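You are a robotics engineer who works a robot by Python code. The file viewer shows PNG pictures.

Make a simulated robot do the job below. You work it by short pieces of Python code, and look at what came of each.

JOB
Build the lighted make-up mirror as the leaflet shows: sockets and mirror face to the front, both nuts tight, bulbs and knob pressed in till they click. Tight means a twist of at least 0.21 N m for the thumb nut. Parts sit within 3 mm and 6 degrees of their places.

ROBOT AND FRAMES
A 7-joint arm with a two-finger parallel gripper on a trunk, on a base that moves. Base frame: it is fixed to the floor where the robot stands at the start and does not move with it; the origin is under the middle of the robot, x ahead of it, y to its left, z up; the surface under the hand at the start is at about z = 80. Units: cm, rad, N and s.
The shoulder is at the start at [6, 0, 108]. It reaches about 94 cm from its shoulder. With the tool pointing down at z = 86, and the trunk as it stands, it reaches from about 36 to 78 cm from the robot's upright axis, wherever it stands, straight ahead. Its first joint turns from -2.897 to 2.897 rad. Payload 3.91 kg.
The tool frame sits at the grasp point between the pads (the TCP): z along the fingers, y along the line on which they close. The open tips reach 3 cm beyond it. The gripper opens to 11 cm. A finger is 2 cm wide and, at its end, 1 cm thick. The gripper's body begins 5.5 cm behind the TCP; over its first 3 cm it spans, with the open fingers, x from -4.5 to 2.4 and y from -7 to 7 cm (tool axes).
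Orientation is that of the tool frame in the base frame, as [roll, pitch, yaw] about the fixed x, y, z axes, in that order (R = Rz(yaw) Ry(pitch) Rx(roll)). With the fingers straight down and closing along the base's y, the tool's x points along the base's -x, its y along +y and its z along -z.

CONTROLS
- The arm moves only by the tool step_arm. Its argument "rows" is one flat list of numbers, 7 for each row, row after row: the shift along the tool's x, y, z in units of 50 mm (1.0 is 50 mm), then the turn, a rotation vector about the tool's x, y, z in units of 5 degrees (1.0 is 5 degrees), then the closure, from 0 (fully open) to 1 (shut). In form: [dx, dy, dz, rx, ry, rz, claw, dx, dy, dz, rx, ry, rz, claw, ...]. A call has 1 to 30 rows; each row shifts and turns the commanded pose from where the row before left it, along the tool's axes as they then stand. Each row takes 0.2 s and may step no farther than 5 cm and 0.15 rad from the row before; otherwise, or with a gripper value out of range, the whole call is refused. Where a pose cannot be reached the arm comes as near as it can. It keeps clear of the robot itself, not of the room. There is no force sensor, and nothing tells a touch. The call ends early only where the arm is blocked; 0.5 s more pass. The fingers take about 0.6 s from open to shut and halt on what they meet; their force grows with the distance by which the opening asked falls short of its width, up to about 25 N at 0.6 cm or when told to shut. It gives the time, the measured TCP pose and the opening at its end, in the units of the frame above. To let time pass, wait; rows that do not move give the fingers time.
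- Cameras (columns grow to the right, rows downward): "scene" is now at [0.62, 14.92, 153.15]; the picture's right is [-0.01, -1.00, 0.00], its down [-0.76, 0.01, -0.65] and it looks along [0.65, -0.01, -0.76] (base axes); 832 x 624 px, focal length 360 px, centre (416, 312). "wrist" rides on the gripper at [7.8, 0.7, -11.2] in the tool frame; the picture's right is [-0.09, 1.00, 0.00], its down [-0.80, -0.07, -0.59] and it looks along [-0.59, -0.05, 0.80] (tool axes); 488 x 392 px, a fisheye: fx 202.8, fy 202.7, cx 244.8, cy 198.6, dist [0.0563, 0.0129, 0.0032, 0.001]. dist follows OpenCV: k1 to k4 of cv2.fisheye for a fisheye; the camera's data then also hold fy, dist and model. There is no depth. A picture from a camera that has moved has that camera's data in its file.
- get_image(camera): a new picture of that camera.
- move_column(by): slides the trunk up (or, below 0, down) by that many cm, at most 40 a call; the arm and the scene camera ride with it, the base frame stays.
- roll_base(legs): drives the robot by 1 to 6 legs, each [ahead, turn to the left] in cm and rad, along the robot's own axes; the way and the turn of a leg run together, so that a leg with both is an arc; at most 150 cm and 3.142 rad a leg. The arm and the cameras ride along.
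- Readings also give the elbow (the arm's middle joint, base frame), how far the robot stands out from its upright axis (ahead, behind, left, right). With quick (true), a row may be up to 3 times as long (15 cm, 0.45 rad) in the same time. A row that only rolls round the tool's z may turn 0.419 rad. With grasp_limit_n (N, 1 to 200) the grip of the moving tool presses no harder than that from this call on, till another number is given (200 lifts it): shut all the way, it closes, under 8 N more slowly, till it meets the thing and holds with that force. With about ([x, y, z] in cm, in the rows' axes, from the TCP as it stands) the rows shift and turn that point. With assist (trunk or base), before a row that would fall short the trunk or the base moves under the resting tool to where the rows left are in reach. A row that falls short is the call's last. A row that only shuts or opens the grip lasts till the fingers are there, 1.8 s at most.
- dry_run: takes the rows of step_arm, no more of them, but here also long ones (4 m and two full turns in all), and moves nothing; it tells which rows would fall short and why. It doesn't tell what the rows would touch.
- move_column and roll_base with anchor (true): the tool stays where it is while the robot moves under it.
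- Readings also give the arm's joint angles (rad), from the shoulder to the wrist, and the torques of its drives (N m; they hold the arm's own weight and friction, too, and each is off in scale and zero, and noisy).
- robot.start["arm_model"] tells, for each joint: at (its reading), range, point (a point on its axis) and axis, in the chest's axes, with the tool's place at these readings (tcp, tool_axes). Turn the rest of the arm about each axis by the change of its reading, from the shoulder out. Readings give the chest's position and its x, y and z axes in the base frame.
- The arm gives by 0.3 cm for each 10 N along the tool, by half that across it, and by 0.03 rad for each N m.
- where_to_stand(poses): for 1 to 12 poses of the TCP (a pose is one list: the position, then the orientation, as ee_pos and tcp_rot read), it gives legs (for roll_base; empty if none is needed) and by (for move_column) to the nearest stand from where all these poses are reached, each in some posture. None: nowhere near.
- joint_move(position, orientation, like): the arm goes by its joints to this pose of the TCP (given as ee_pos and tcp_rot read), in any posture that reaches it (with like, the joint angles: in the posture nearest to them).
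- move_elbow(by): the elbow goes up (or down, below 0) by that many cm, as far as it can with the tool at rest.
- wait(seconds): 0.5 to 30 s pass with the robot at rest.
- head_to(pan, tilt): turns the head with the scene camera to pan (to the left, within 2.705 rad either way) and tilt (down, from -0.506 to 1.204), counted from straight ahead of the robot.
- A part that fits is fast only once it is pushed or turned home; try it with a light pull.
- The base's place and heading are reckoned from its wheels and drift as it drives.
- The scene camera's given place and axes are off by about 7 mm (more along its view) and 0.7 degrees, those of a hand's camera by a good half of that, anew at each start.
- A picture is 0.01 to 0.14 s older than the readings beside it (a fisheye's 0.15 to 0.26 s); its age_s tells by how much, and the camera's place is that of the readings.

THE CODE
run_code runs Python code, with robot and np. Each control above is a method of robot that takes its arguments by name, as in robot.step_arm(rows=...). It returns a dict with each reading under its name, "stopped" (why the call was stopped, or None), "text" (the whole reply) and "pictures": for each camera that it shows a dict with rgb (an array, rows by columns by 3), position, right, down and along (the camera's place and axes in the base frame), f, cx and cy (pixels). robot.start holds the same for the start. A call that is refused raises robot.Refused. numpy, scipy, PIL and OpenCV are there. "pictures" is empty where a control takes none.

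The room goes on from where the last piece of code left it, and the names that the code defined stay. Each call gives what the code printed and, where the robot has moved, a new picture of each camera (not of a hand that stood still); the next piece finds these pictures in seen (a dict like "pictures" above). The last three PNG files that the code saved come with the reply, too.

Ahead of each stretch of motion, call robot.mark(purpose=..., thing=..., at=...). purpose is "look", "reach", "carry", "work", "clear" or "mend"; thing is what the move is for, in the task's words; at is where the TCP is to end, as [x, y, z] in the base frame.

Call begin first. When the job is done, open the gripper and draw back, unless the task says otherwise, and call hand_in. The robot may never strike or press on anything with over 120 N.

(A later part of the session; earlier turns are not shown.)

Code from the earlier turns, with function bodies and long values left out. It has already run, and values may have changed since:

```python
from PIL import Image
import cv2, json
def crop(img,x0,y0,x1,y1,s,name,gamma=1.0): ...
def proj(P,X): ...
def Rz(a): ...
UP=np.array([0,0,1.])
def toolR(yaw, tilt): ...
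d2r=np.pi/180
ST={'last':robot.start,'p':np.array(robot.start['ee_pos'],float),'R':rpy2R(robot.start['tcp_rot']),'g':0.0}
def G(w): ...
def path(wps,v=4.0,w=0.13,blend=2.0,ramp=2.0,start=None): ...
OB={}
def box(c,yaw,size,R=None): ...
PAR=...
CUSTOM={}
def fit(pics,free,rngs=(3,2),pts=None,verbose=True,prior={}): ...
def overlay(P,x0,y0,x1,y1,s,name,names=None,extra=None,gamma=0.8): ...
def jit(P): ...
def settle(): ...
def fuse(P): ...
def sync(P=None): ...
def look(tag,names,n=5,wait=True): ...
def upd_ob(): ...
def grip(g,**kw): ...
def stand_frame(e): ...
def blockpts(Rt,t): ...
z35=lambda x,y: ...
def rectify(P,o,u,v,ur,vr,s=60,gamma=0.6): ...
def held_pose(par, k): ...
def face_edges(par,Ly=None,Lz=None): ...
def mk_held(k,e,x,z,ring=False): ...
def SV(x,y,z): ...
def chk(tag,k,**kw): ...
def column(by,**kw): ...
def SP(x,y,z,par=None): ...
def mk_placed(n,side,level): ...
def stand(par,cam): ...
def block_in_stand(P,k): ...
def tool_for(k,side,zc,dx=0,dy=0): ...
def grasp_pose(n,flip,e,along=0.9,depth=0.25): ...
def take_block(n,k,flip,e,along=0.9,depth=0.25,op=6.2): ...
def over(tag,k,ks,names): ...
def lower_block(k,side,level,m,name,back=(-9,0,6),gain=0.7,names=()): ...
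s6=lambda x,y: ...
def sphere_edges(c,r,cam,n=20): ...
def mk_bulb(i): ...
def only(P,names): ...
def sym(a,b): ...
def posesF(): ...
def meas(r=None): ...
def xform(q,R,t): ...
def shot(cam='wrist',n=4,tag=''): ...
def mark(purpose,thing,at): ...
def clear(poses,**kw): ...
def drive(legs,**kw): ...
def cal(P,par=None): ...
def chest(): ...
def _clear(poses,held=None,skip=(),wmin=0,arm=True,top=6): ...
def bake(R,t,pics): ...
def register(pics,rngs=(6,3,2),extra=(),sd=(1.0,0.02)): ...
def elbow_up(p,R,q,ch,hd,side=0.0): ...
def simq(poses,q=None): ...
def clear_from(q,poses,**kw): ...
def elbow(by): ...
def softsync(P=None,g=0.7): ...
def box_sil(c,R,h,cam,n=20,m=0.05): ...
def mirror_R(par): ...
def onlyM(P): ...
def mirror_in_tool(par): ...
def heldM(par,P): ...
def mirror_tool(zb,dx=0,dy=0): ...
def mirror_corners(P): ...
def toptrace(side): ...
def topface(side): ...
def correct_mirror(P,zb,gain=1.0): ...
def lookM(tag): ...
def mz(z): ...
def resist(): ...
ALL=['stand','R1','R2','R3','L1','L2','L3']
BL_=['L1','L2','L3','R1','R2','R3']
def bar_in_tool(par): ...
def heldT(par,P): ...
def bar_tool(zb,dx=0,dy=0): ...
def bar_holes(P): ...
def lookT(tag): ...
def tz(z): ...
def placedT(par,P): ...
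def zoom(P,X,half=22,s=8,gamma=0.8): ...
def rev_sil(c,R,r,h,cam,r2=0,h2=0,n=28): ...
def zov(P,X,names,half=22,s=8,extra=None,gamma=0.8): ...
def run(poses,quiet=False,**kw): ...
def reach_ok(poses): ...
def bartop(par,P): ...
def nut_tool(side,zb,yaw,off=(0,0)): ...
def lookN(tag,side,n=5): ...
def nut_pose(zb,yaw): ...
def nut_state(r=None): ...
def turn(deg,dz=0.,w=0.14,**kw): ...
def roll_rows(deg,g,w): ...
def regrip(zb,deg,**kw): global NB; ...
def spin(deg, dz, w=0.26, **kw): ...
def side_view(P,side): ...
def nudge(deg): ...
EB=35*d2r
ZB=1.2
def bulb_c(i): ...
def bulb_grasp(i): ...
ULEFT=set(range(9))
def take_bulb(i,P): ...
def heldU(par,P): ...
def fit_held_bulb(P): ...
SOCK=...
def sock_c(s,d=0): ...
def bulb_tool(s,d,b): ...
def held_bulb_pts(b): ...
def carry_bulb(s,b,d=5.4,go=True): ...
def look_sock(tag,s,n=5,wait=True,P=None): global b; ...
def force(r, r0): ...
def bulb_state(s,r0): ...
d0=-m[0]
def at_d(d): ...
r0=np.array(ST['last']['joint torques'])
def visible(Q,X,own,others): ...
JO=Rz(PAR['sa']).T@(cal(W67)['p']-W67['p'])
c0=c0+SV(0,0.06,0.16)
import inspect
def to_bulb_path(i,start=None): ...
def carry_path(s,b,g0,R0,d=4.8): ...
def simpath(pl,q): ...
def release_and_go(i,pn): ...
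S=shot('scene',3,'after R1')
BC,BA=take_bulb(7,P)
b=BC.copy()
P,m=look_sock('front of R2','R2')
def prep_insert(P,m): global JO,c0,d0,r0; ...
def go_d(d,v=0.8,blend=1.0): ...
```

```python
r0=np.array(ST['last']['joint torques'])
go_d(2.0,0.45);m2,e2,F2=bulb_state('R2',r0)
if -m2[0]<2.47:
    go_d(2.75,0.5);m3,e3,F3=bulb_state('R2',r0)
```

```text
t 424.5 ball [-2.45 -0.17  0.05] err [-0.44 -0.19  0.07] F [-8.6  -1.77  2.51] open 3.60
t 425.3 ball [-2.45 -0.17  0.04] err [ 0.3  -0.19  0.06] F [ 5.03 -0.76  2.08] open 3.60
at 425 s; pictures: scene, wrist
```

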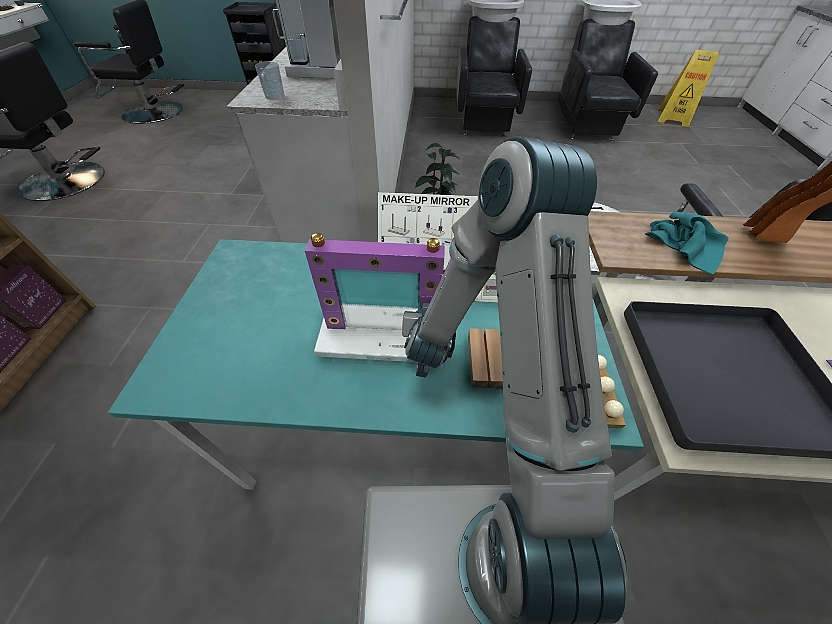

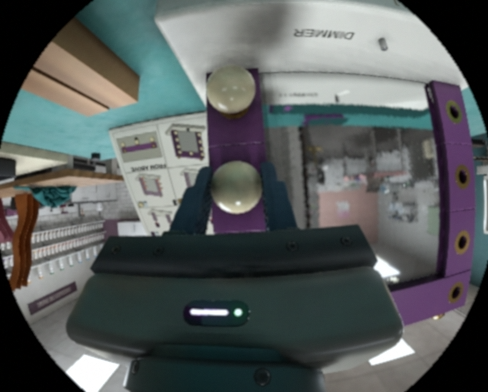

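```python
print({k:round(PAR[k]/d2r,2) for k in PAR if k[:2] in BL_ and k.endswith('a') and len(k)==3},{k:round(PAR[k],2) for k in PAR if k[:2] in BL_ and k[-1] in 'xy' and len(k)==3})
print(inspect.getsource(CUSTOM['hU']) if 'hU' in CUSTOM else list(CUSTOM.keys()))
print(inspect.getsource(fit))
P2,m2=look_sock('R2 seated','R2',wait=False)
```

```text
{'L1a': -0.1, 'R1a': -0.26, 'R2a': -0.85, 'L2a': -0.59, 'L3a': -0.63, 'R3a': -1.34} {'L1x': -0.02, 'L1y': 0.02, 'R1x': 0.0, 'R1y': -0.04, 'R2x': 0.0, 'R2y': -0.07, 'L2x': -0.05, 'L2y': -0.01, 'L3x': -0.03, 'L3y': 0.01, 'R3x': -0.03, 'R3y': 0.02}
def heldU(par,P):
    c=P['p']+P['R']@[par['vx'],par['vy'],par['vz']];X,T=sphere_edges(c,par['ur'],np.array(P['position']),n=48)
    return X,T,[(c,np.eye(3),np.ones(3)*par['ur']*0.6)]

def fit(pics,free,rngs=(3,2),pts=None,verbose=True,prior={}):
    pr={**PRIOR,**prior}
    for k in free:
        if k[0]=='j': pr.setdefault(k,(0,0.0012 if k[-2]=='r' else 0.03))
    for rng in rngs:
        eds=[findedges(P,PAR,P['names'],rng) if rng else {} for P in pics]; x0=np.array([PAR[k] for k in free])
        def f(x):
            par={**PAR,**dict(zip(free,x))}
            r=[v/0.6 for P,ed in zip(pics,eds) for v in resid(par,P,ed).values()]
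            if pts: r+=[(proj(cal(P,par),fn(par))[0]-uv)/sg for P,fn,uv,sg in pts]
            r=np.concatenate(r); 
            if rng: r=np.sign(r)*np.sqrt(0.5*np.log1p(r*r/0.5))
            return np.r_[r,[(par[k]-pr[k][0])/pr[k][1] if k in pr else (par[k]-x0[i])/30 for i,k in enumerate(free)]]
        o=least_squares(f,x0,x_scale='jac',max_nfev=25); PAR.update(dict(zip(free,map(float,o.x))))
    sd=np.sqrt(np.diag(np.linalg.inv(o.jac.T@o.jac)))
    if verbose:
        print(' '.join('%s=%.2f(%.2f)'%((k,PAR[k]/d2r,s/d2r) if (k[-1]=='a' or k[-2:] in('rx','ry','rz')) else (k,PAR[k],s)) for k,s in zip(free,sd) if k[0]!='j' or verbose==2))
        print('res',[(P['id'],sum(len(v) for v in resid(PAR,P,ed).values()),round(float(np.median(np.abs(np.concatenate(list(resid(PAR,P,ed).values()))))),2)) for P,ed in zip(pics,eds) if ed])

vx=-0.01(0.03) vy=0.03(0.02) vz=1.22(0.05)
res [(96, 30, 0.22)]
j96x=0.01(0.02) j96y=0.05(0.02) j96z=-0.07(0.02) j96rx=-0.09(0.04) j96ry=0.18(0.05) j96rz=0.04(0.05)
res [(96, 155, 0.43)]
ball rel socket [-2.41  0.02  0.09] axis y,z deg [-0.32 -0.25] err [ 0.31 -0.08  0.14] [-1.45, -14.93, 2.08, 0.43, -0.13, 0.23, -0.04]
at 425 s; pictures: none, as the robot has not moved
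```

```python
def next_bulb(prev,i,s,dn=2.47):
    global BC,BA,b,P,m
    OB['b_'+prev]=box(sock_c(prev,2.4),PAR['sa'],[3.8,3.8,3.8])
    P=release_and_go(i,at_d(dn));assert np.linalg.norm(cal(P)['p']-P['p'])<0.3
    BC,BA=take_bulb(i,P);b=BC.copy();assert abs(b[0])<0.4 and abs(b[2]-ZB)<0.5
    carry_bulb(s,b,d=4.8)
    P,m=look_sock('front of '+s,s)
def held_bulb_pts(b):
    ax=toolR(0,-EB).T@(-UP);u=np.random.default_rng(0).normal(size=(80,3));u/=np.linalg.norm(u,axis=1)[:,None]
    return np.vstack([b+1.9*u,b+2.9*ax+0.75*u])
next_bulb('R2',8,'R3')
overlay(P,130,50,470,300,3,'o.png')
```

```text
14 rows; nearest: 0.6 fing-b_R2@0 | 1.2 fing-u8@13 | 3.5 fing-u5@13 | 3.6 fing-u4@13 | 5.0 fing-R2@0 ; arm (13.7, 'wrist', 'topbar', 2)
   ik end [ 0.32  1.19 -0.42  1.17  0.09  1.36 -0.58  0.  ] worst err 0.0 margin [2.54 0.87 2.15 0.11 2.3  0.64 2.39] elbow [ 44.54  -4.   126.87]
[0.333, 1.19, -0.384, 1.159, 0.058, 1.372, -0.564] 4.62
j97x=0.01(0.02) j97y=0.01(0.02) j97z=-0.02(0.02) j97rx=0.01(0.05) j97ry=-0.02(0.05) j97rz=-0.01(0.05)
res [(97, 140, 0.1)]
err [ 0.04 -0.06  0.1 ] cal [ 0.01  0.02 -0.02]
bulb 8 in tool before/after closing [0.08 0.1  1.08] [0.1  0.1  1.07] open 3.6 tilt err [-0.02  0.18  0.08]
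15 rows; nearest: 1.2 held-R3@14 | 2.6 fing-R3@14 | 2.7 held-mirror@14 | 3.1 held-postR@14 | 3.3 fing-mirror@14 ; arm (14.3, 'wrist', 'topbar', 14)
   ik end [ 0.09  0.56  0.51  2.42  0.64 -0.91 -0.42  0.  ] worst err 0.0 margin [2.53 0.92 2.05 0.08 2.22 0.68 2.39] elbow [ 33.5    8.58 146.35]
t 436.7 stopped None pos [ 58.01  19.18 102.44] err [0.12 0.   0.07] rot err deg [-0.08  0.06 -0.23] open 3.6 
   q [0.044, 0.553, 0.454, 2.414, 0.639, -0.887, -0.391] tau [0.0, -15.58, 1.03, -3.63, -0.27, -0.75, -0.05] chest [4.16, 9.36, 115.88] elbow [33.01, 9.32, 146.54]
vx=0.11(0.03) vy=0.05(0.02) vz=1.01(0.04)
res [(98, 30, 0.14)]
j98x=0.00(0.02) j98y=0.01(0.02) j98z=-0.09(0.02) j98rx=-0.04(0.04) j98ry=0.19(0.05) j98rz=-0.01(0.04)
res [(98, 200, 0.32)]
ball rel socket [-4.76 -0.03 -0.02] axis y,z deg [-0.02 -0.27] err [0.1  0.01 0.09] [0.29, -15.3, 1.32, -3.84, -0.26, -0.8, -0.02]
at 437 s; pictures: scene, wrist, o.png
```

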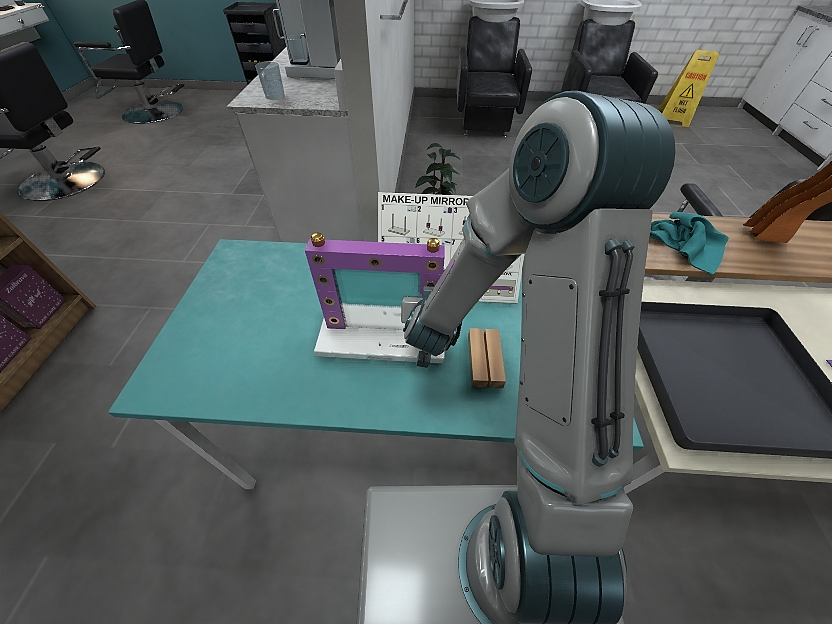

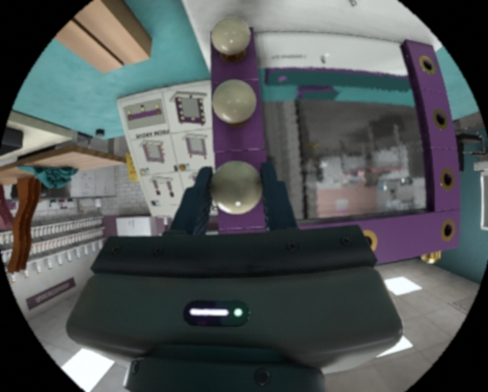

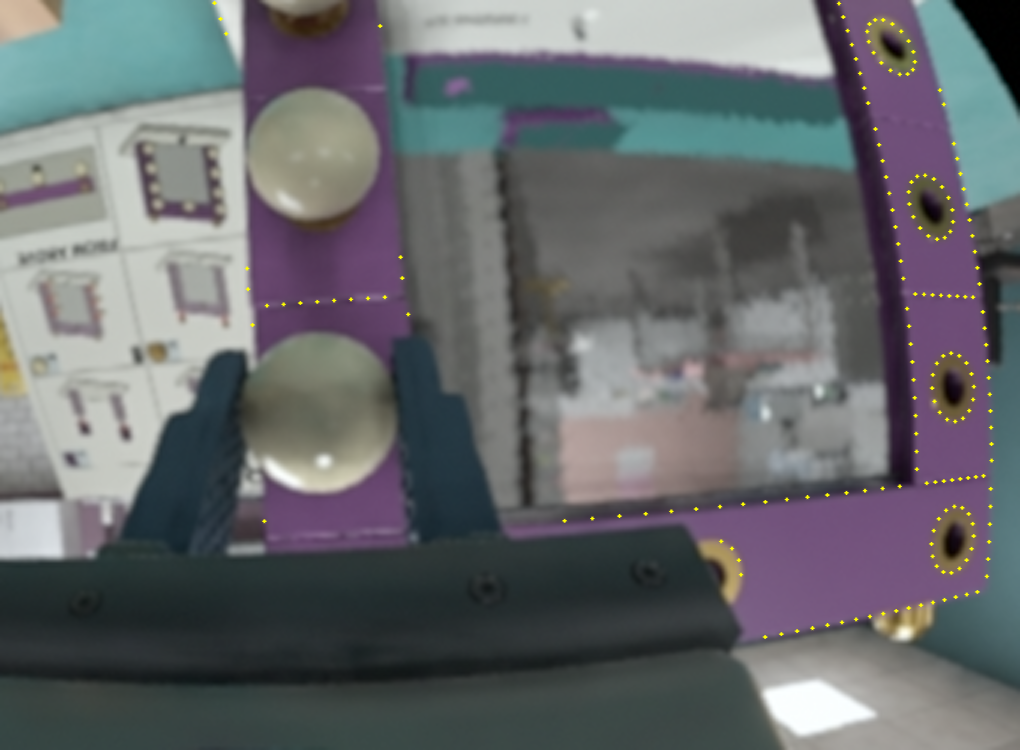

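```python
def insert(s,P,m,press=2.03,dz=0.0):
    global r0,c0
    prep_insert(P,m);c0=c0+[0,0,dz];mark('work','bulb',at_d(2.4))
    go_d(3.1,0.7);m1,e1,F1=bulb_state(s,r0)
    if e1[0]<-0.25 and F1[0]<-3.5: print('caught at the rim');return False
    r0=np.array(ST['last']['joint torques'])
    go_d(press,0.45);m2,e2,F2=bulb_state(s,r0)
    if -m2[0]>2.54: print('not home');return False
    go_d(2.75,0.5);m3,e3,F3=bulb_state(s,r0)
    P2,m4=look_sock(s+' seated',s,wait=False)
    return True
ok=insert('R3',P,m)
```

```text
t 438.2 ball [-3.5  -0.09 -0.03] err [-0.3  -0.06  0.06] F [-6.71 -0.52  2.22] open 3.60
caught at the rim
at 438 s; pictures: scene, wrist
```

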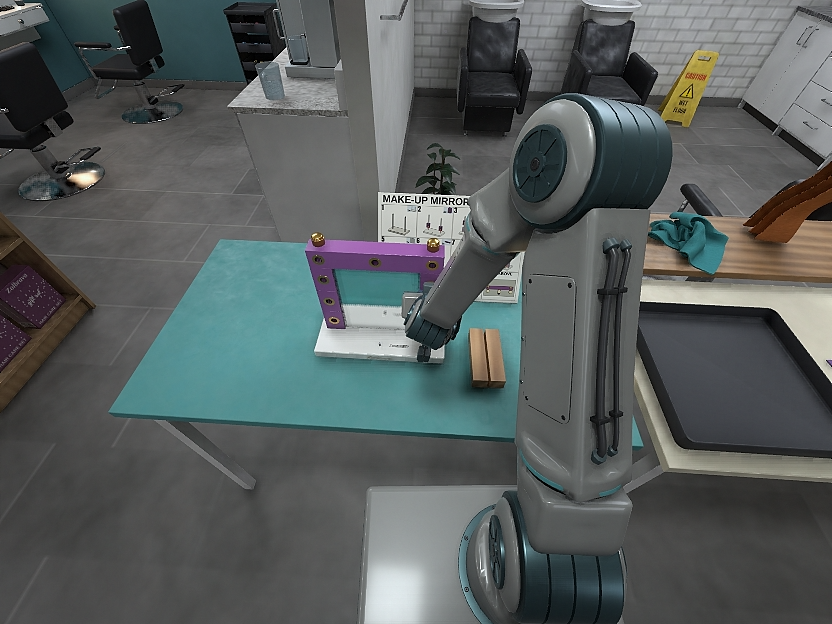

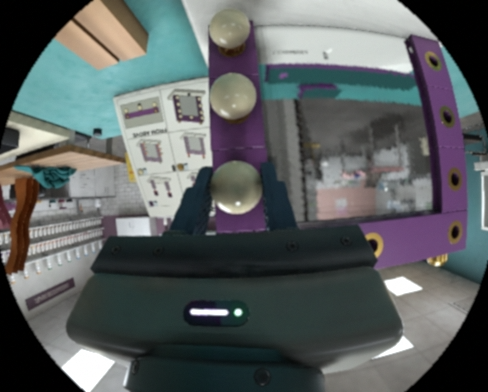

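```python
P3,m3=look_sock('R3 caught','R3',wait=False)
def seated_model(s):
    def f(par,P):
        c=SP(-par['hole']-par['w%sd'%s],SOCK[s][0]+par['w%sy'%s],SOCK[s][1]+par['w%sz'%s]);X,T=sphere_edges(c,par['ur'],np.array(P['position']),n=40)
        return X,T,[(c,np.eye(3),np.ones(3)*par['ur']*0.6)]
    CUSTOM['w'+s]=f
    for k,v in (('d',2.4),('y',0),('z',0)): PAR.setdefault('w%s%s'%(s,k),v)
for s in SOCK: seated_model(s)
def fit_seated(pics,ss):
    Qs=[]
    for P in pics:
        Q=only(P,['w'+s for s in ss]);Q['occ']=[];Qs.append(Q)
    fit(Qs,['w%s%s'%(s,k) for s in ss for k in 'dyz'],rngs=(3,2));return Qs
Qs=fit_seated([P,P3],['R1','R2'])
overlay(Qs[1],170,0,300,230,4,'o.png')
```

```text
vx=0.12(0.03) vy=0.04(0.02) vz=0.99(0.04)
res [(99, 30, 0.12)]
j99x=-0.04(0.02) j99y=0.01(0.02) j99z=-0.09(0.02) j99rx=-0.10(0.04) j99ry=0.23(0.05) j99rz=0.11(0.04)
res [(99, 180, 0.45)]
ball rel socket [-3.57  0.04 -0.02] axis y,z deg [ 0.06 -0.32] err [-0.3   0.06  0.08] [0.1, -15.26, 0.3, -6.22, -0.4, -1.16, -0.07]
wR1d=2.54(0.09) wR1y=0.07(0.01) wR1z=-0.02(0.08) wR2d=2.80(0.07) wR2y=0.04(0.01) wR2z=0.03(0.04)
res [(98, 80, 0.36), (99, 78, 0.52)]
at 438 s; pictures: o.png
```

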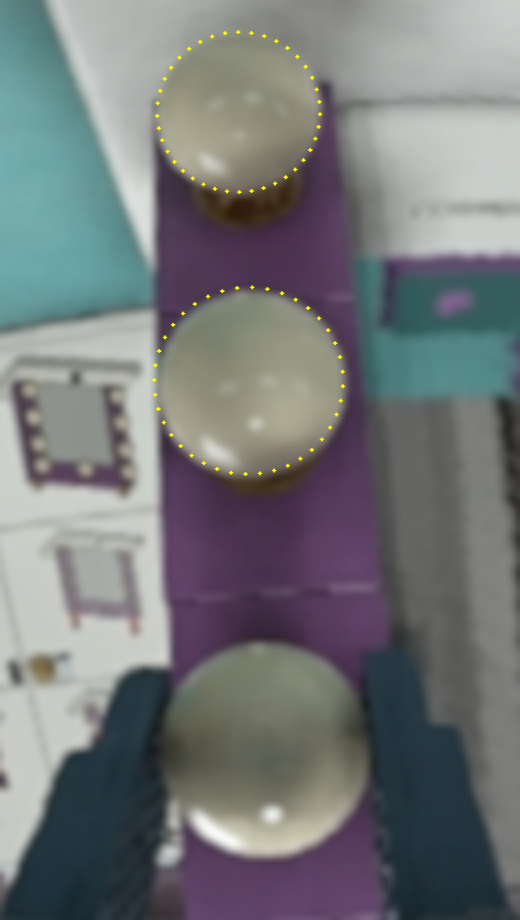

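```python
def loose(P,sp=0.2,sr=0.008): return {k:(0,sr if k[-2]=='r' else sp) for k in jit(P)}
for Pq in (P,P3):
    Pq['occ']=[box(SP(-1.3,0,11.1),PAR['sa'],[0.2,19,21]),(Pq['p']+Pq['R']@b,Pq['R']@toolR(0,-EB).T,np.array([1.5,1.5,0.3]))]+[box(sock_c(s,2.4),PAR['sa'],[1.5,3.4,3.4]) for s in('R1','R2')]
    fit([Pq],jit(Pq),rngs=(3,2,1.5),verbose=2,prior=loose(Pq));Q=cal(Pq);print('ball',Rz(PAR['sa']).T@(Q['p']+Q['R']@b-sock_c('R3')))
    fit_seated([Pq],['R1','R2'])
a=overlay(P3,150,0,488,300,4,'o.png',names=ALL+['wR1','wR2'])
```

```text
j98x=-0.05(0.05) j98y=0.02(0.06) j98z=-0.15(0.04) j98rx=0.05(0.05) j98ry=0.17(0.09) j98rz=-0.09(0.14)
res [(98, 224, 0.28)]
ball [-4.83 -0.05 -0.08]
wR1d=2.72(0.11) wR1y=0.06(0.02) wR1z=-0.08(0.10) wR2d=2.83(0.08) wR2y=0.02(0.01) wR2z=-0.07(0.04)
res [(98, 78, 0.18)]
j99x=-0.11(0.04) j99y=-0.07(0.05) j99z=-0.20(0.04) j99rx=0.07(0.05) j99ry=0.25(0.10) j99rz=0.11(0.12)
res [(99, 206, 0.28)]
ball [-3.63 -0.05 -0.13]
wR1d=2.54(0.10) wR1y=0.04(0.02) wR1z=-0.14(0.10) wR2d=2.77(0.07) wR2y=0.02(0.01) wR2z=-0.06(0.04)
res [(99, 78, 0.19)]
at 438 s; pictures: o.png
```

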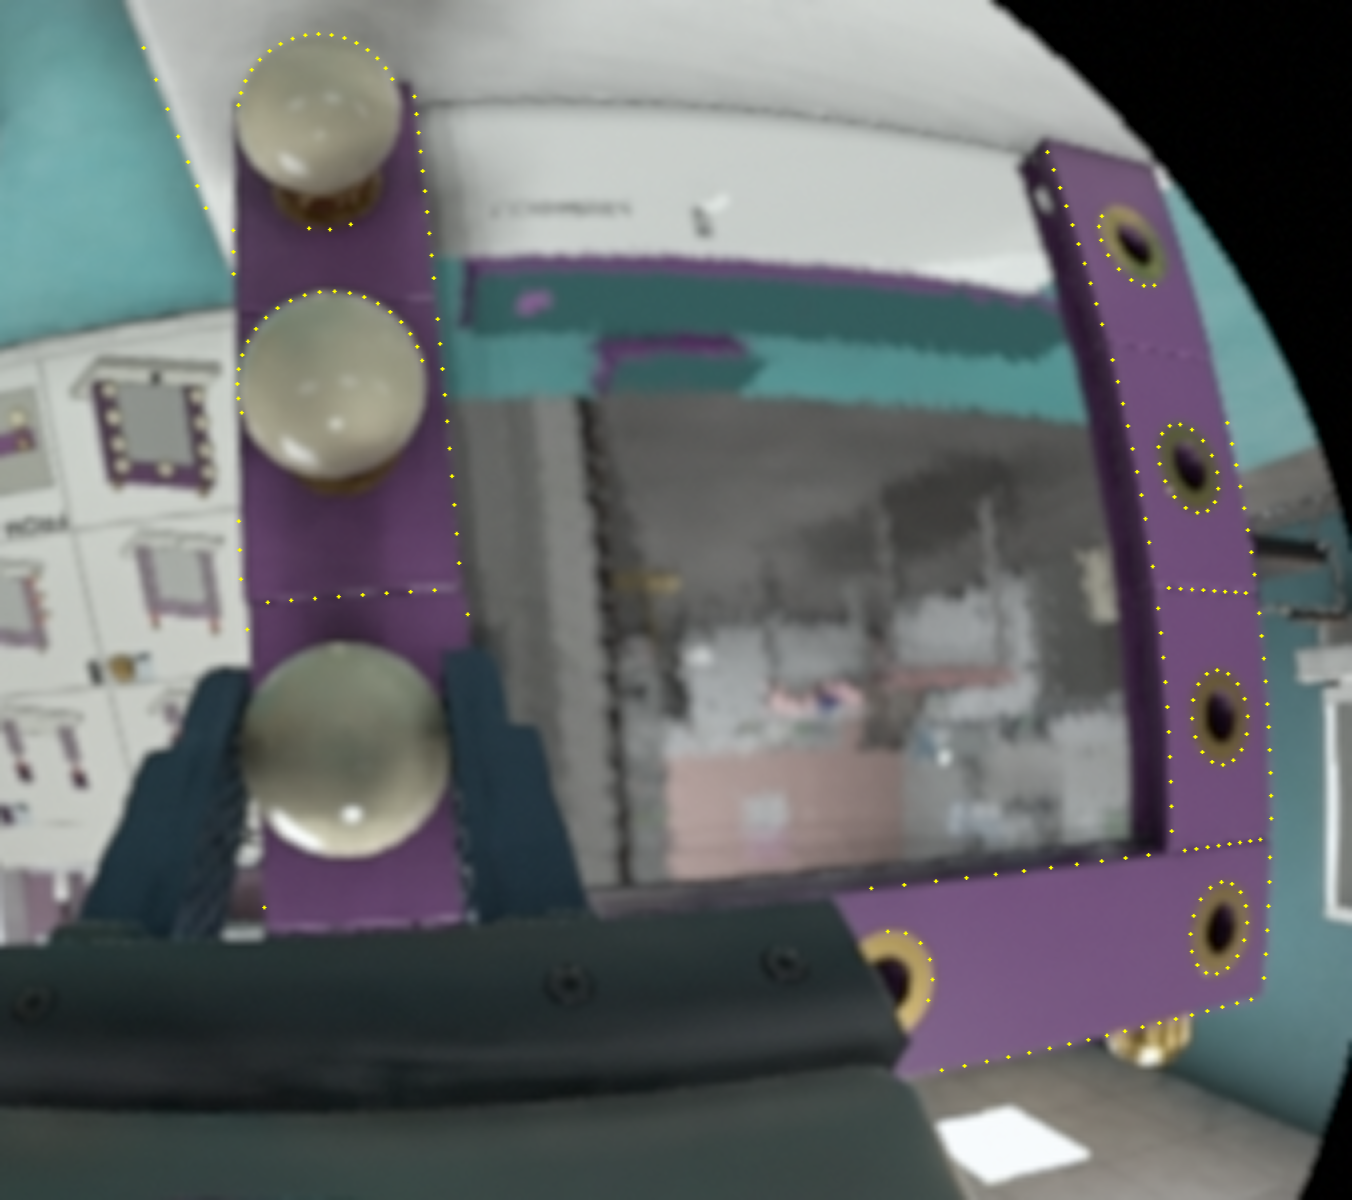

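```python
mark('work','bulb',at_d(2.4))
c0=c0+SV(0,0.08,0.13);JO=Rz(PAR['sa']).T@(cal(P3)['p']-P3['p'])
run(path([(at_d(3.65),ST['R'],1.0),(at_d(3.65),None,1.0,0.05),(at_d(3.1),None,1.0,0.5)],v=0.7,blend=0.6),quiet=True)
m1,e1,F1=bulb_state('R3',r0)
```

```text
t 439.3 ball [-3.32  0.02 -0.12] err [ 0.    0.02 -0.04] F [-0.06 -0.1  -0.01] open 3.60
at 439 s; pictures: scene, wrist
```

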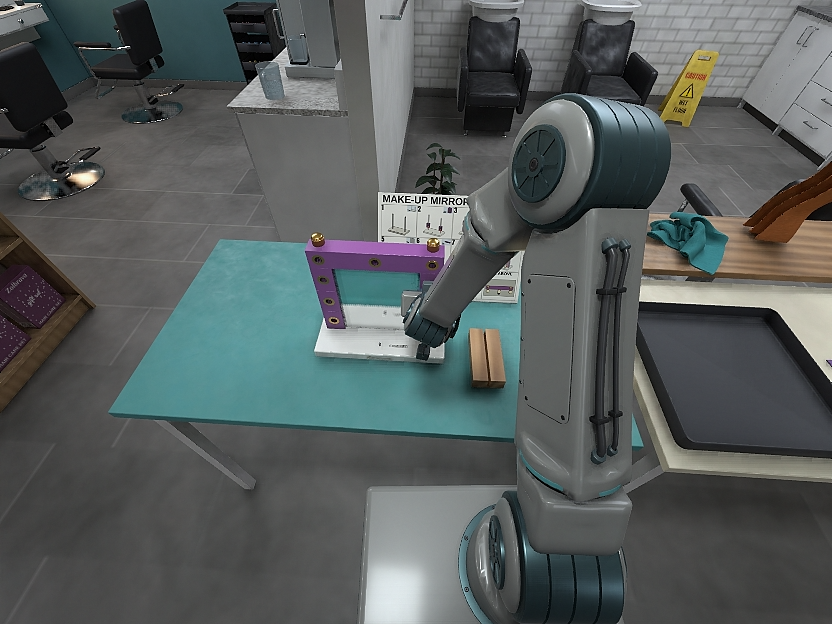

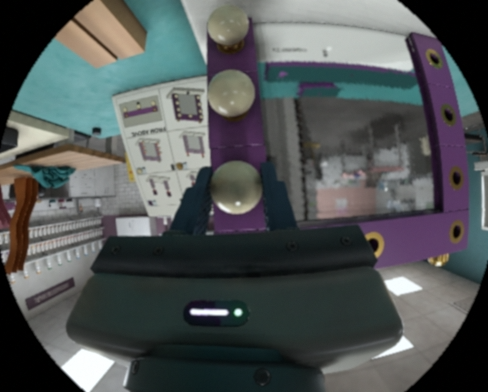

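```python
r0=np.array(ST['last']['joint torques'])
go_d(1.9,0.45);m2,e2,F2=bulb_state('R3',r0)
go_d(2.68,0.5);m3,e3,F3=bulb_state('R3',r0)
def look_loose(tag,s,seated,wait=False,P=None):
    global b
    P=P or look(tag,ALL,n=5,wait=wait);P['tops']=BL_;b=fit_held_bulb(P)
    P['occ']=[box(SP(-1.3,0,11.1),PAR['sa'],[0.2,19,21]),(P['p']+P['R']@b,P['R']@toolR(0,-EB).T,np.array([1.5,1.5,0.3]))]+[box(sock_c(k,2.4),PAR['sa'],[1.5,3.4,3.4]) for k in seated]
    fit([P],jit(P),rngs=(3,2,1.5),verbose=2,prior=loose(P,0.1,0.004));Q=cal(P);Rs=Rz(PAR['sa'])
    m=Rs.T@(Q['p']+Q['R']@b-sock_c(s));print('ball rel socket',m,'err',P['p']-ST['p']);return P,m
P4,m4=look_loose('R3 seated','R3',['R1','R2']);fit_seated([P4],['R1','R2'])
Q=only(P4,['hU']);Q['occ']=[];sv={k:PAR[k] for k in('vx','vy','vz')};fit([Q],['vx','vy','vz'],prior={k:(PAR[k],3) for k in sv});PAR.update(sv)
```

```text
t 440.3 ball [-2.49  0.05 -0.21] err [-0.37  0.06 -0.13] F [-11.13  -2.14   1.28] open 3.60
t 441.3 ball [-2.5   0.05 -0.21] err [ 0.4   0.06 -0.13] F [2.78 0.18 0.63] open 3.60
vx=0.11(0.03) vy=0.04(0.02) vz=1.00(0.04)
res [(100, 30, 0.11)]
j100x=-0.11(0.04) j100y=-0.07(0.04) j100z=-0.01(0.04) j100rx=0.03(0.05) j100ry=0.34(0.11) j100rz=-0.12(0.11)
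res [(100, 173, 0.35)]
ball rel socket [-2.5  0.1 -0. ] err [ 0.41  0.13 -0.09]
wR1d=2.66(0.11) wR1y=0.07(0.02) wR1z=-0.14(0.11) wR2d=2.81(0.06) wR2y=0.04(0.01) wR2z=-0.05(0.04)
res [(100, 69, 0.14)]
vx=0.14(0.03) vy=0.05(0.02) vz=0.96(0.05)
res [(100, 30, 0.08)]
at 441 s; pictures: scene, wrist
```

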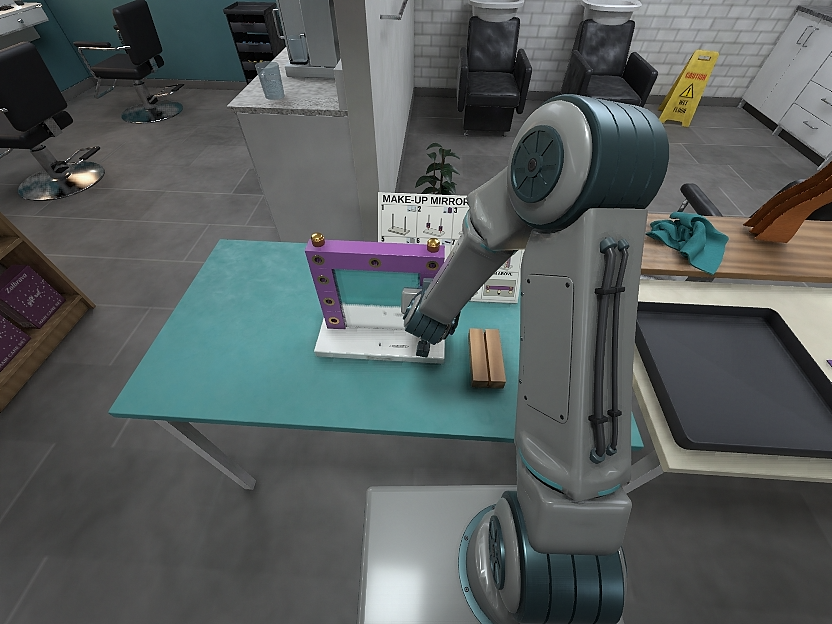

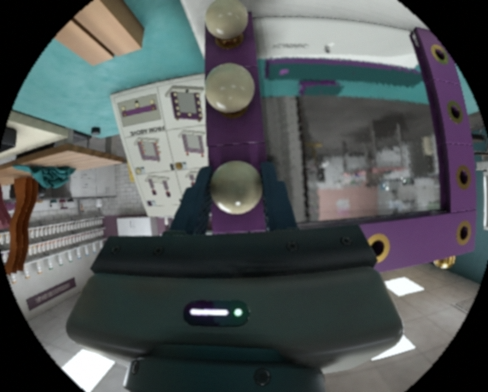

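```python
bs=b.copy();BCs=BC.copy();BC=np.array([-0.02,0.02,1.36])
P2,m_=look_loose('', 'R2',['R1'],P=P2);fit_seated([P2],['R1'])
b=bs;BC=BCs
A=zoom(P2,sock_c('R1',1.5),half=36,s=7);B=zoom(P4,sock_c('R2',1.5),half=36,s=7)
Image.fromarray(np.hstack([A,B])).save('o.png')
```

```text
vx=-0.01(0.03) vy=0.04(0.02) vz=1.22(0.05)
res [(96, 30, 0.23)]
j96x=-0.06(0.04) j96y=0.10(0.05) j96z=-0.10(0.04) j96rx=-0.03(0.05) j96ry=0.31(0.09) j96rz=-0.13(0.12)
res [(96, 165, 0.38)]
ball rel socket [-2.49  0.02  0.03] err [ 0.12 -0.08 -7.46]
wR1d=2.80(0.08) wR1y=0.05(0.01) wR1z=-0.03(0.04)
res [(96, 39, 0.2)]
96 cm/px 0.087; 100 cm/px 0.086;
at 441 s; pictures: o.png
```

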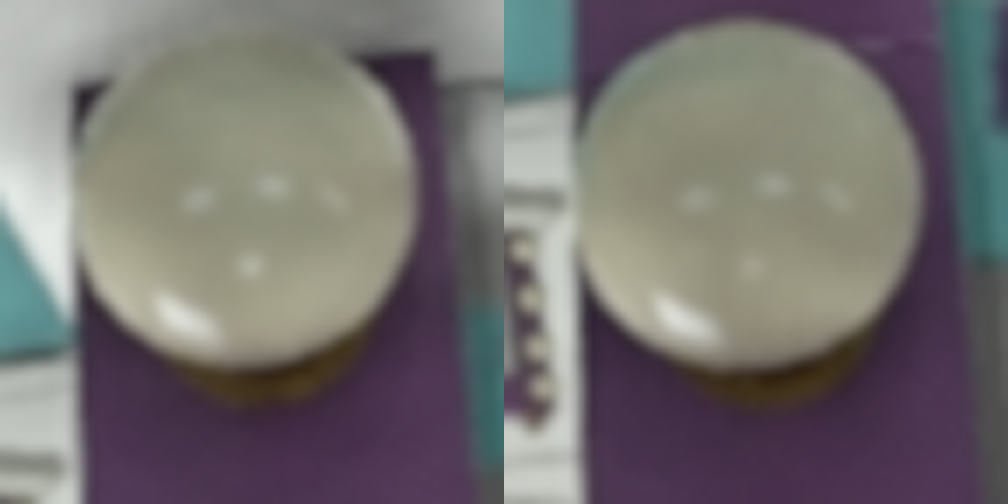

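```python
SEATED=['R1','R2']
def next_bulb(prev,i,s,dn=2.47):
    global BC,BA,b,P,m,PH
    OB['b_'+prev]=box(sock_c(prev,2.4),PAR['sa'],[3.8,3.8,3.8])
    if prev not in SEATED: SEATED.append(prev)
    PH=P=release_and_go(i,at_d(dn));assert np.linalg.norm(cal(P)['p']-P['p'])<0.3
    BC,BA=take_bulb(i,P);b=BC.copy();assert abs(b[0])<0.4 and abs(b[2]-ZB)<0.5
    carry_bulb(s,b,d=4.8)
    P,m=look_loose('front of '+s,s,SEATED,wait=True)
next_bulb('R3',3,'L1',dn=2.32)
Qs=fit_seated([P],['R1','R2','R3'])
overlay(P,10,50,350,300,3.5,'o.png',names=ALL+['wR1','wR2','wR3'])
```

```text
14 rows; nearest: 0.3 fing-b_R3@0 | 1.2 fing-u3@13 | 1.5 fing-u4@13 | 3.5 fing-u0@13 | 3.6 fing-u1@13 ; arm (13.0, 'wrist', 'topbar', 4)
   ik end [-0.13  1.12 -0.75  1.67  0.46  1.19 -0.74  0.  ] worst err 0.0 margin [2.47 0.94 1.79 0.12 1.84 0.81 2.05] elbow [ 45.69  10.92 130.21]
[-0.098, 1.096, -0.693, 1.67, 0.407, 1.169, -0.696] 4.59
j101x=-0.01(0.02) j101y=0.02(0.02) j101z=-0.04(0.02) j101rx=0.08(0.05) j101ry=0.01(0.05) j101rz=-0.00(0.05)
res [(101, 107, 0.1)]
err [ 0.06  0.05 -0.08] cal [-0.02  0.04 -0.04]
bulb 3 in tool before/after closing [-0.02  0.09  1.21] [-0.02  0.09  1.23] open 3.61 tilt err [-0.12 -0.04  0.32]
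16 rows; nearest: 1.2 held-L1@15 | 1.9 fing-base@15 | 1.9 held-base@15 | 2.4 held-b_R2@8 | 2.5 body-b_R3@5 ; arm (7.7, 'wrist', 'b_R3', 6)
   ik end [-0.75  1.07  0.13  1.78  1.1  -0.89 -0.39  0.  ] worst err 0.0 margin [2.11 0.99 1.88 0.32 1.76 0.87 2.31] elbow [ 35.81  33.02 131.25]
t 452.7 stopped None pos [59.61 44.16 87.41] err [-0.06 -0.01  0.05] rot err deg [-0.22  0.01  0.33] open 3.61 
   q [-0.796, 1.059, 0.065, 1.782, 1.119, -0.843, -0.367] tau [-0.11, -23.3, -0.72, -3.86, -0.31, -0.79, 0.0] chest [4.08, 9.31, 116.05] elbow [34.44, 33.81, 131.32]
vx=0.03(0.03) vy=0.02(0.02) vz=1.11(0.05)
res [(102, 30, 0.29)]
j102x=-0.08(0.07) j102y=-0.03(0.05) j102z=-0.03(0.06) j102rx=0.29(0.09) j102ry=0.00(0.14) j102rz=-0.06(0.13)
res [(102, 66, 0.16)]
ball rel socket [-5.09 -0.07  0.07] err [-0.07  0.05  0.09]
wR1d=2.78(0.14) wR1y=0.27(0.22) wR1z=-0.10(0.02) wR2d=2.54(0.14) wR2y=-0.06(0.21) wR2z=-0.05(0.06) wR3d=2.81(0.28) wR3y=0.78(0.48) wR3z=-0.36(0.23)
res [(102, 101, 0.18)]
at 453 s; pictures: scene, wrist, o.png
```

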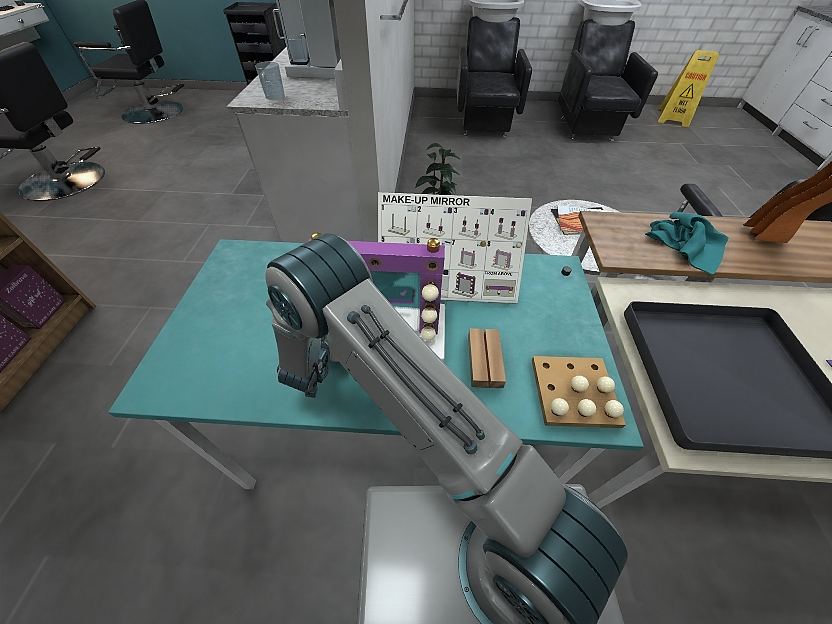

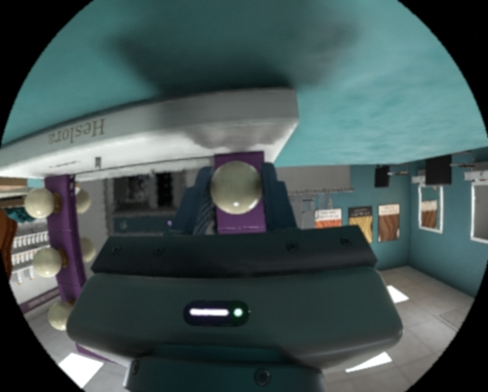

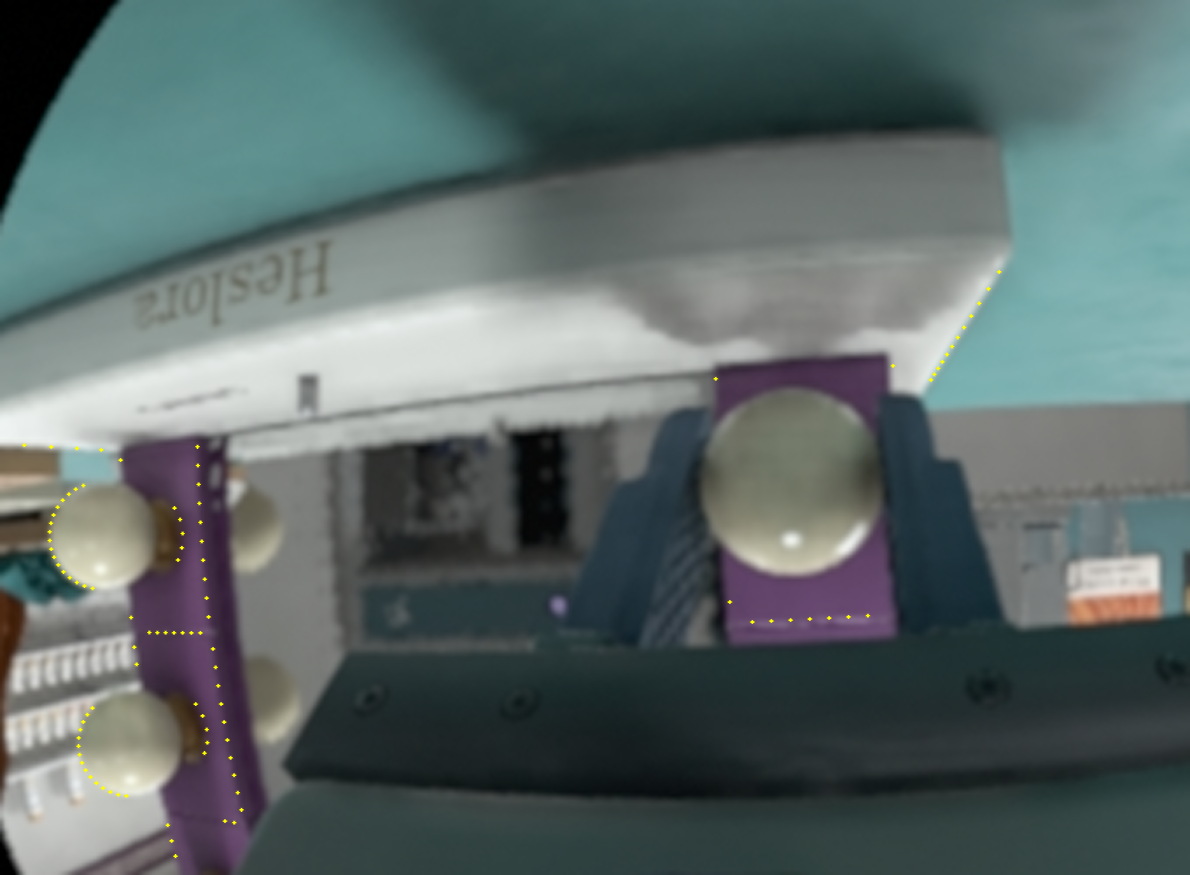

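```python
def insert(s,P,m,press=0.42,dy=0,dz=0):
    global r0,c0,d0,JO,DN,PS
    Rs=Rz(PAR['sa']);e=Rs.T@(P['p']-ST['p']);ys=(PAR[s+'y']-2.63*PAR[s+'a']) if s+'a' in PAR else 0.0
    JO=Rs.T@(cal(P)['p']-P['p']);c0=ST['p']+SV(0,ys-m[1]+0.5*e[1]+dy,-m[2]+0.5*e[2]+dz);d0=-m[0]+e[0];r0=np.array(ST['last']['joint torques'])
    mark('work','bulb',at_d(2.5))
    run(path([(at_d(4.0),ST['R'],1.0),(at_d(3.2),None,1.0,0.7)],v=0.8,blend=1.0),quiet=True);m1,e1,F1=bulb_state(s,r0)
    if e1[0]<-0.2 and F1[0]<-3.0: print('caught at the rim');return False
    return press_home(s,press)
def press_home(s,press=0.42):
    global DN,PS
    go_d(2.5-press,0.45);m2,e2,F2=bulb_state(s,r0)
    if -m2[0]>2.68: print('not home');return False
    DN=-m2[0]+0.02
    go_d(DN+0.33,0.5);m3,e3,F3=bulb_state(s,r0)
    PS,m4=look_loose(s+' seated',s,SEATED)
    return abs(m3[0]-m2[0])<0.1
ok=insert('L1',P,m);print(ok)
```

```text
t 454.3 ball [-3.61 -0.03 -0.01] err [-0.4  -0.03  0.04] F [-8.81 -3.04  2.93] open 3.61
caught at the rim
False
at 454 s; pictures: scene, wrist
```

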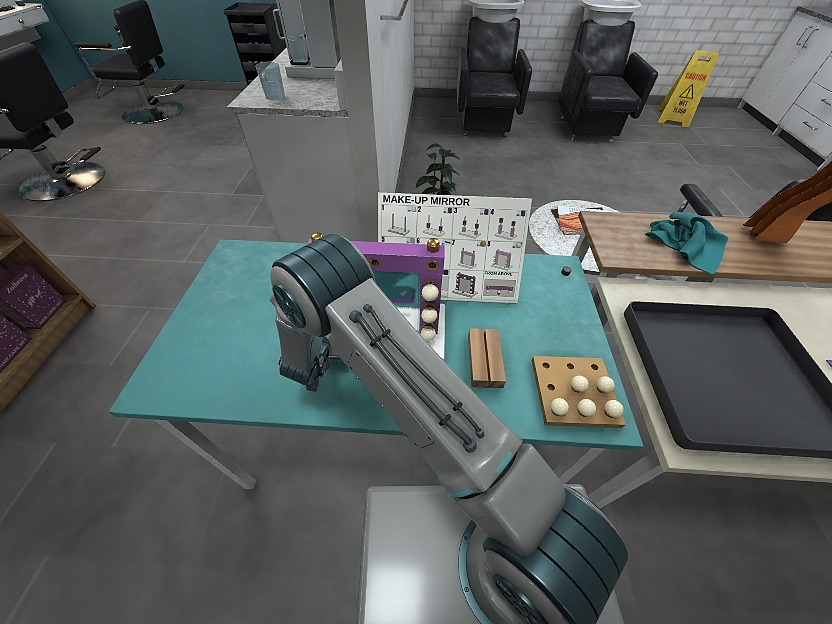

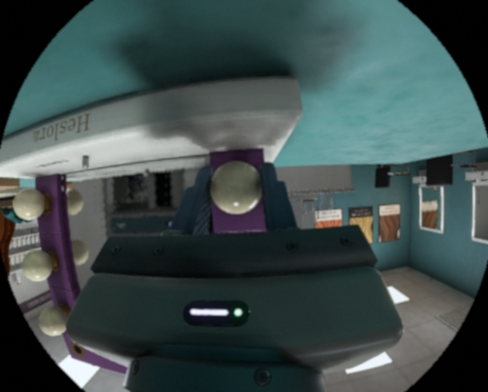

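```python
P5,m5=look_loose('L1 caught','L1',SEATED)
P5['occ']=P5['occ'][:1]+[(P5['p']+P5['R']@b,P5['R']@toolR(0,-EB).T,np.array([1.2,1.2,0.3]))]+P5['occ'][2:]
overlay(P5,190,130,290,240,10,'o.png',names=ALL+['hU'])
```

```text
vx=0.03(0.03) vy=0.02(0.02) vz=1.10(0.05)
res [(103, 30, 0.27)]
j103x=-0.13(0.07) j103y=0.05(0.05) j103z=-0.03(0.06) j103rx=0.17(0.10) j103ry=-0.04(0.14) j103rz=-0.11(0.13)
res [(103, 64, 0.17)]
ball rel socket [-3.63  0.08 -0.02] err [-0.37  0.04  0.01]
at 454 s; pictures: o.png
```

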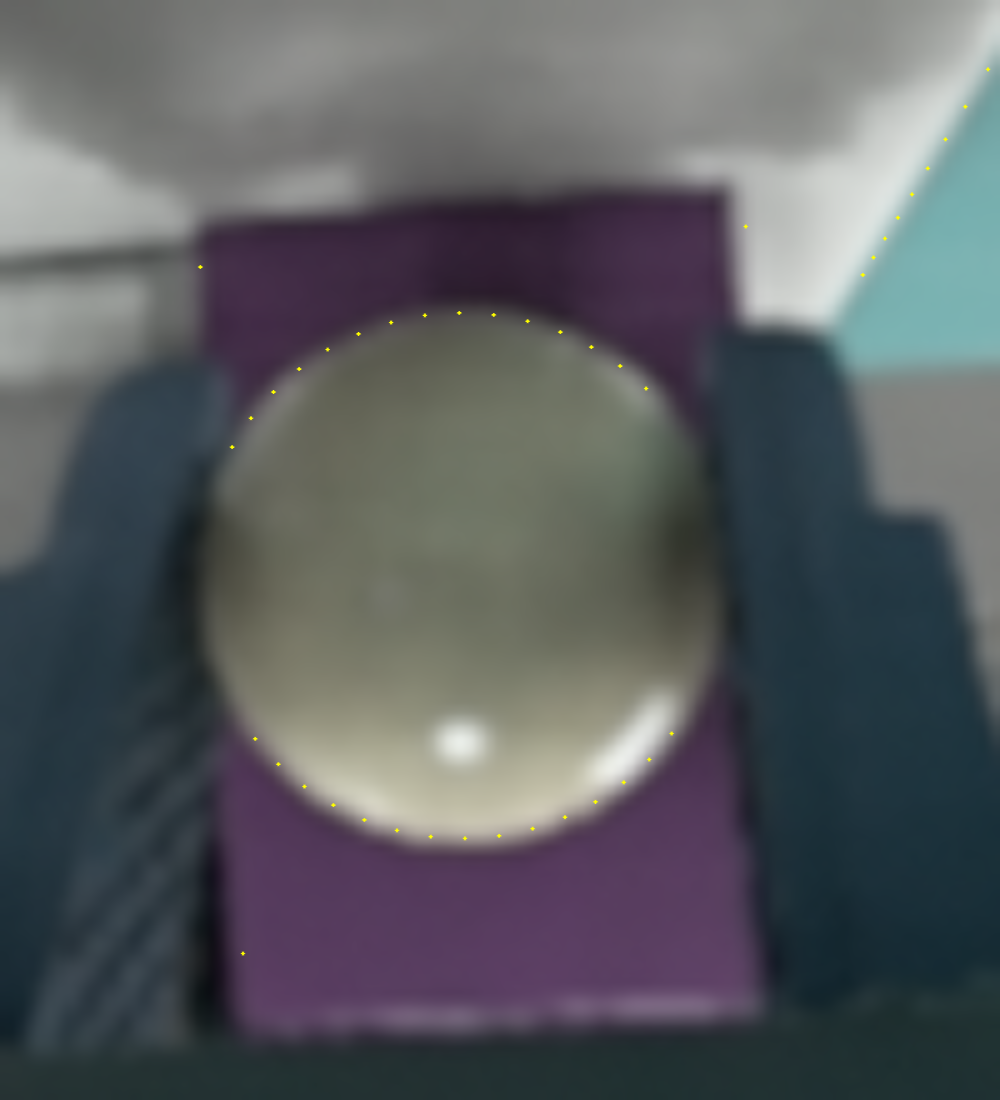

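```python
from scipy.ndimage import map_coordinates,gaussian_filter1d
def face_img(P,s,hy=3.4,hz=4.6,st=0.02):
    ys=np.arange(-hy,hy+1e-6,st);zs=np.arange(-hz,hz+1e-6,st);Y,Z=np.meshgrid(ys,zs)
    X=sock_c(s)+np.stack([0*Y.ravel()+0.03,Y.ravel(),Z.ravel()],1)@Rz(PAR['sa']).T;uv=proj(cal(P),X)
    im=np.stack([map_coordinates(P['rgb'][...,c].astype(float),[uv[:,1],uv[:,0]],order=3) for c in range(3)],-1).reshape(*Y.shape,3);return ys,zs,im
def edge1(ax,prof,c,rng=0.3,ridge=False):
    g=np.linalg.norm(np.gradient(gaussian_filter1d(prof,2,axis=0),axis=0),axis=1) if not ridge else gaussian_filter1d(prof.mean(1),2)
    k=np.where(abs(ax-c)<rng)[0];return ax[k[np.argmax(g[k])]]
def show_face(P,s,name='o.png'):
    ys,zs,im=face_img(P,s);a=(255*(np.clip(im,0,255)/255)**0.7).astype(np.uint8)[::-1,::-1].copy();a=cv2.resize(a,None,fx=2,fy=2)
    for y in(-2.5,0,2.5):
        u=int((ys[-1]-y)/0.01);a[::6,u]=(255,255,0)
    for z in(-3.75,0,3.75):
        v=int((zs[-1]-z)/0.01);a[v,::6]=(255,255,0)
    return a
def local(P,s,zb=(-3.5,-2.7),zt=(2.6,3.4)):
    ys,zs,im=face_img(P,s);o={}
    for nm,(a,c) in(('low',zb),('up',zt)):
        pr=im[(zs>a)&(zs<c)].mean(0);o[nm]=(round(edge1(ys,pr,-2.5),2),round(edge1(ys,pr,2.5),2))
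    pr=im[:,abs(ys)<2.1].mean(1);o['bot']=round(edge1(zs,pr,-3.75,ridge=s[1]!='1'),2);o['top']=round(edge1(zs,pr,3.75,ridge=True),2);return o
print(local(P5,'L1'),local(P,'L1'));print('R3 caught',local(P3,'R3'),'seated',local(P4,'R3'),'R2 seated',local(P2,'R2'))
Image.fromarray(np.hstack([show_face(P5,'L1'),show_face(P4,'R3')])).save('o.png')
```

```text
{'low': (np.float64(-2.5), np.float64(2.42)), 'up': (np.float64(-2.6), np.float64(2.2)), 'bot': np.float64(-3.58), 'top': np.float64(3.8)} {'low': (np.float64(-2.5), np.float64(2.42)), 'up': (np.float64(-2.6), np.float64(2.2)), 'bot': np.float64(-3.56), 'top': np.float64(3.84)}
R3 caught {'low': (np.float64(-2.38), np.float64(2.58)), 'up': (np.float64(-2.44), np.float64(2.3)), 'bot': np.float64(-3.86), 'top': np.float64(3.62)} seated {'low': (np.float64(-2.4), np.float64(2.52)), 'up': (np.float64(-2.46), np.float64(2.2)), 'bot': np.float64(-3.88), 'top': np.float64(3.62)} R2 seated {'low': (np.float64(-2.48), np.float64(2.78)), 'up': (np.float64(-2.52), np.float64(2.32)), 'bot': np.float64(-3.84), 'top': np.float64(3.68)}
at 454 s; pictures: o.png
```

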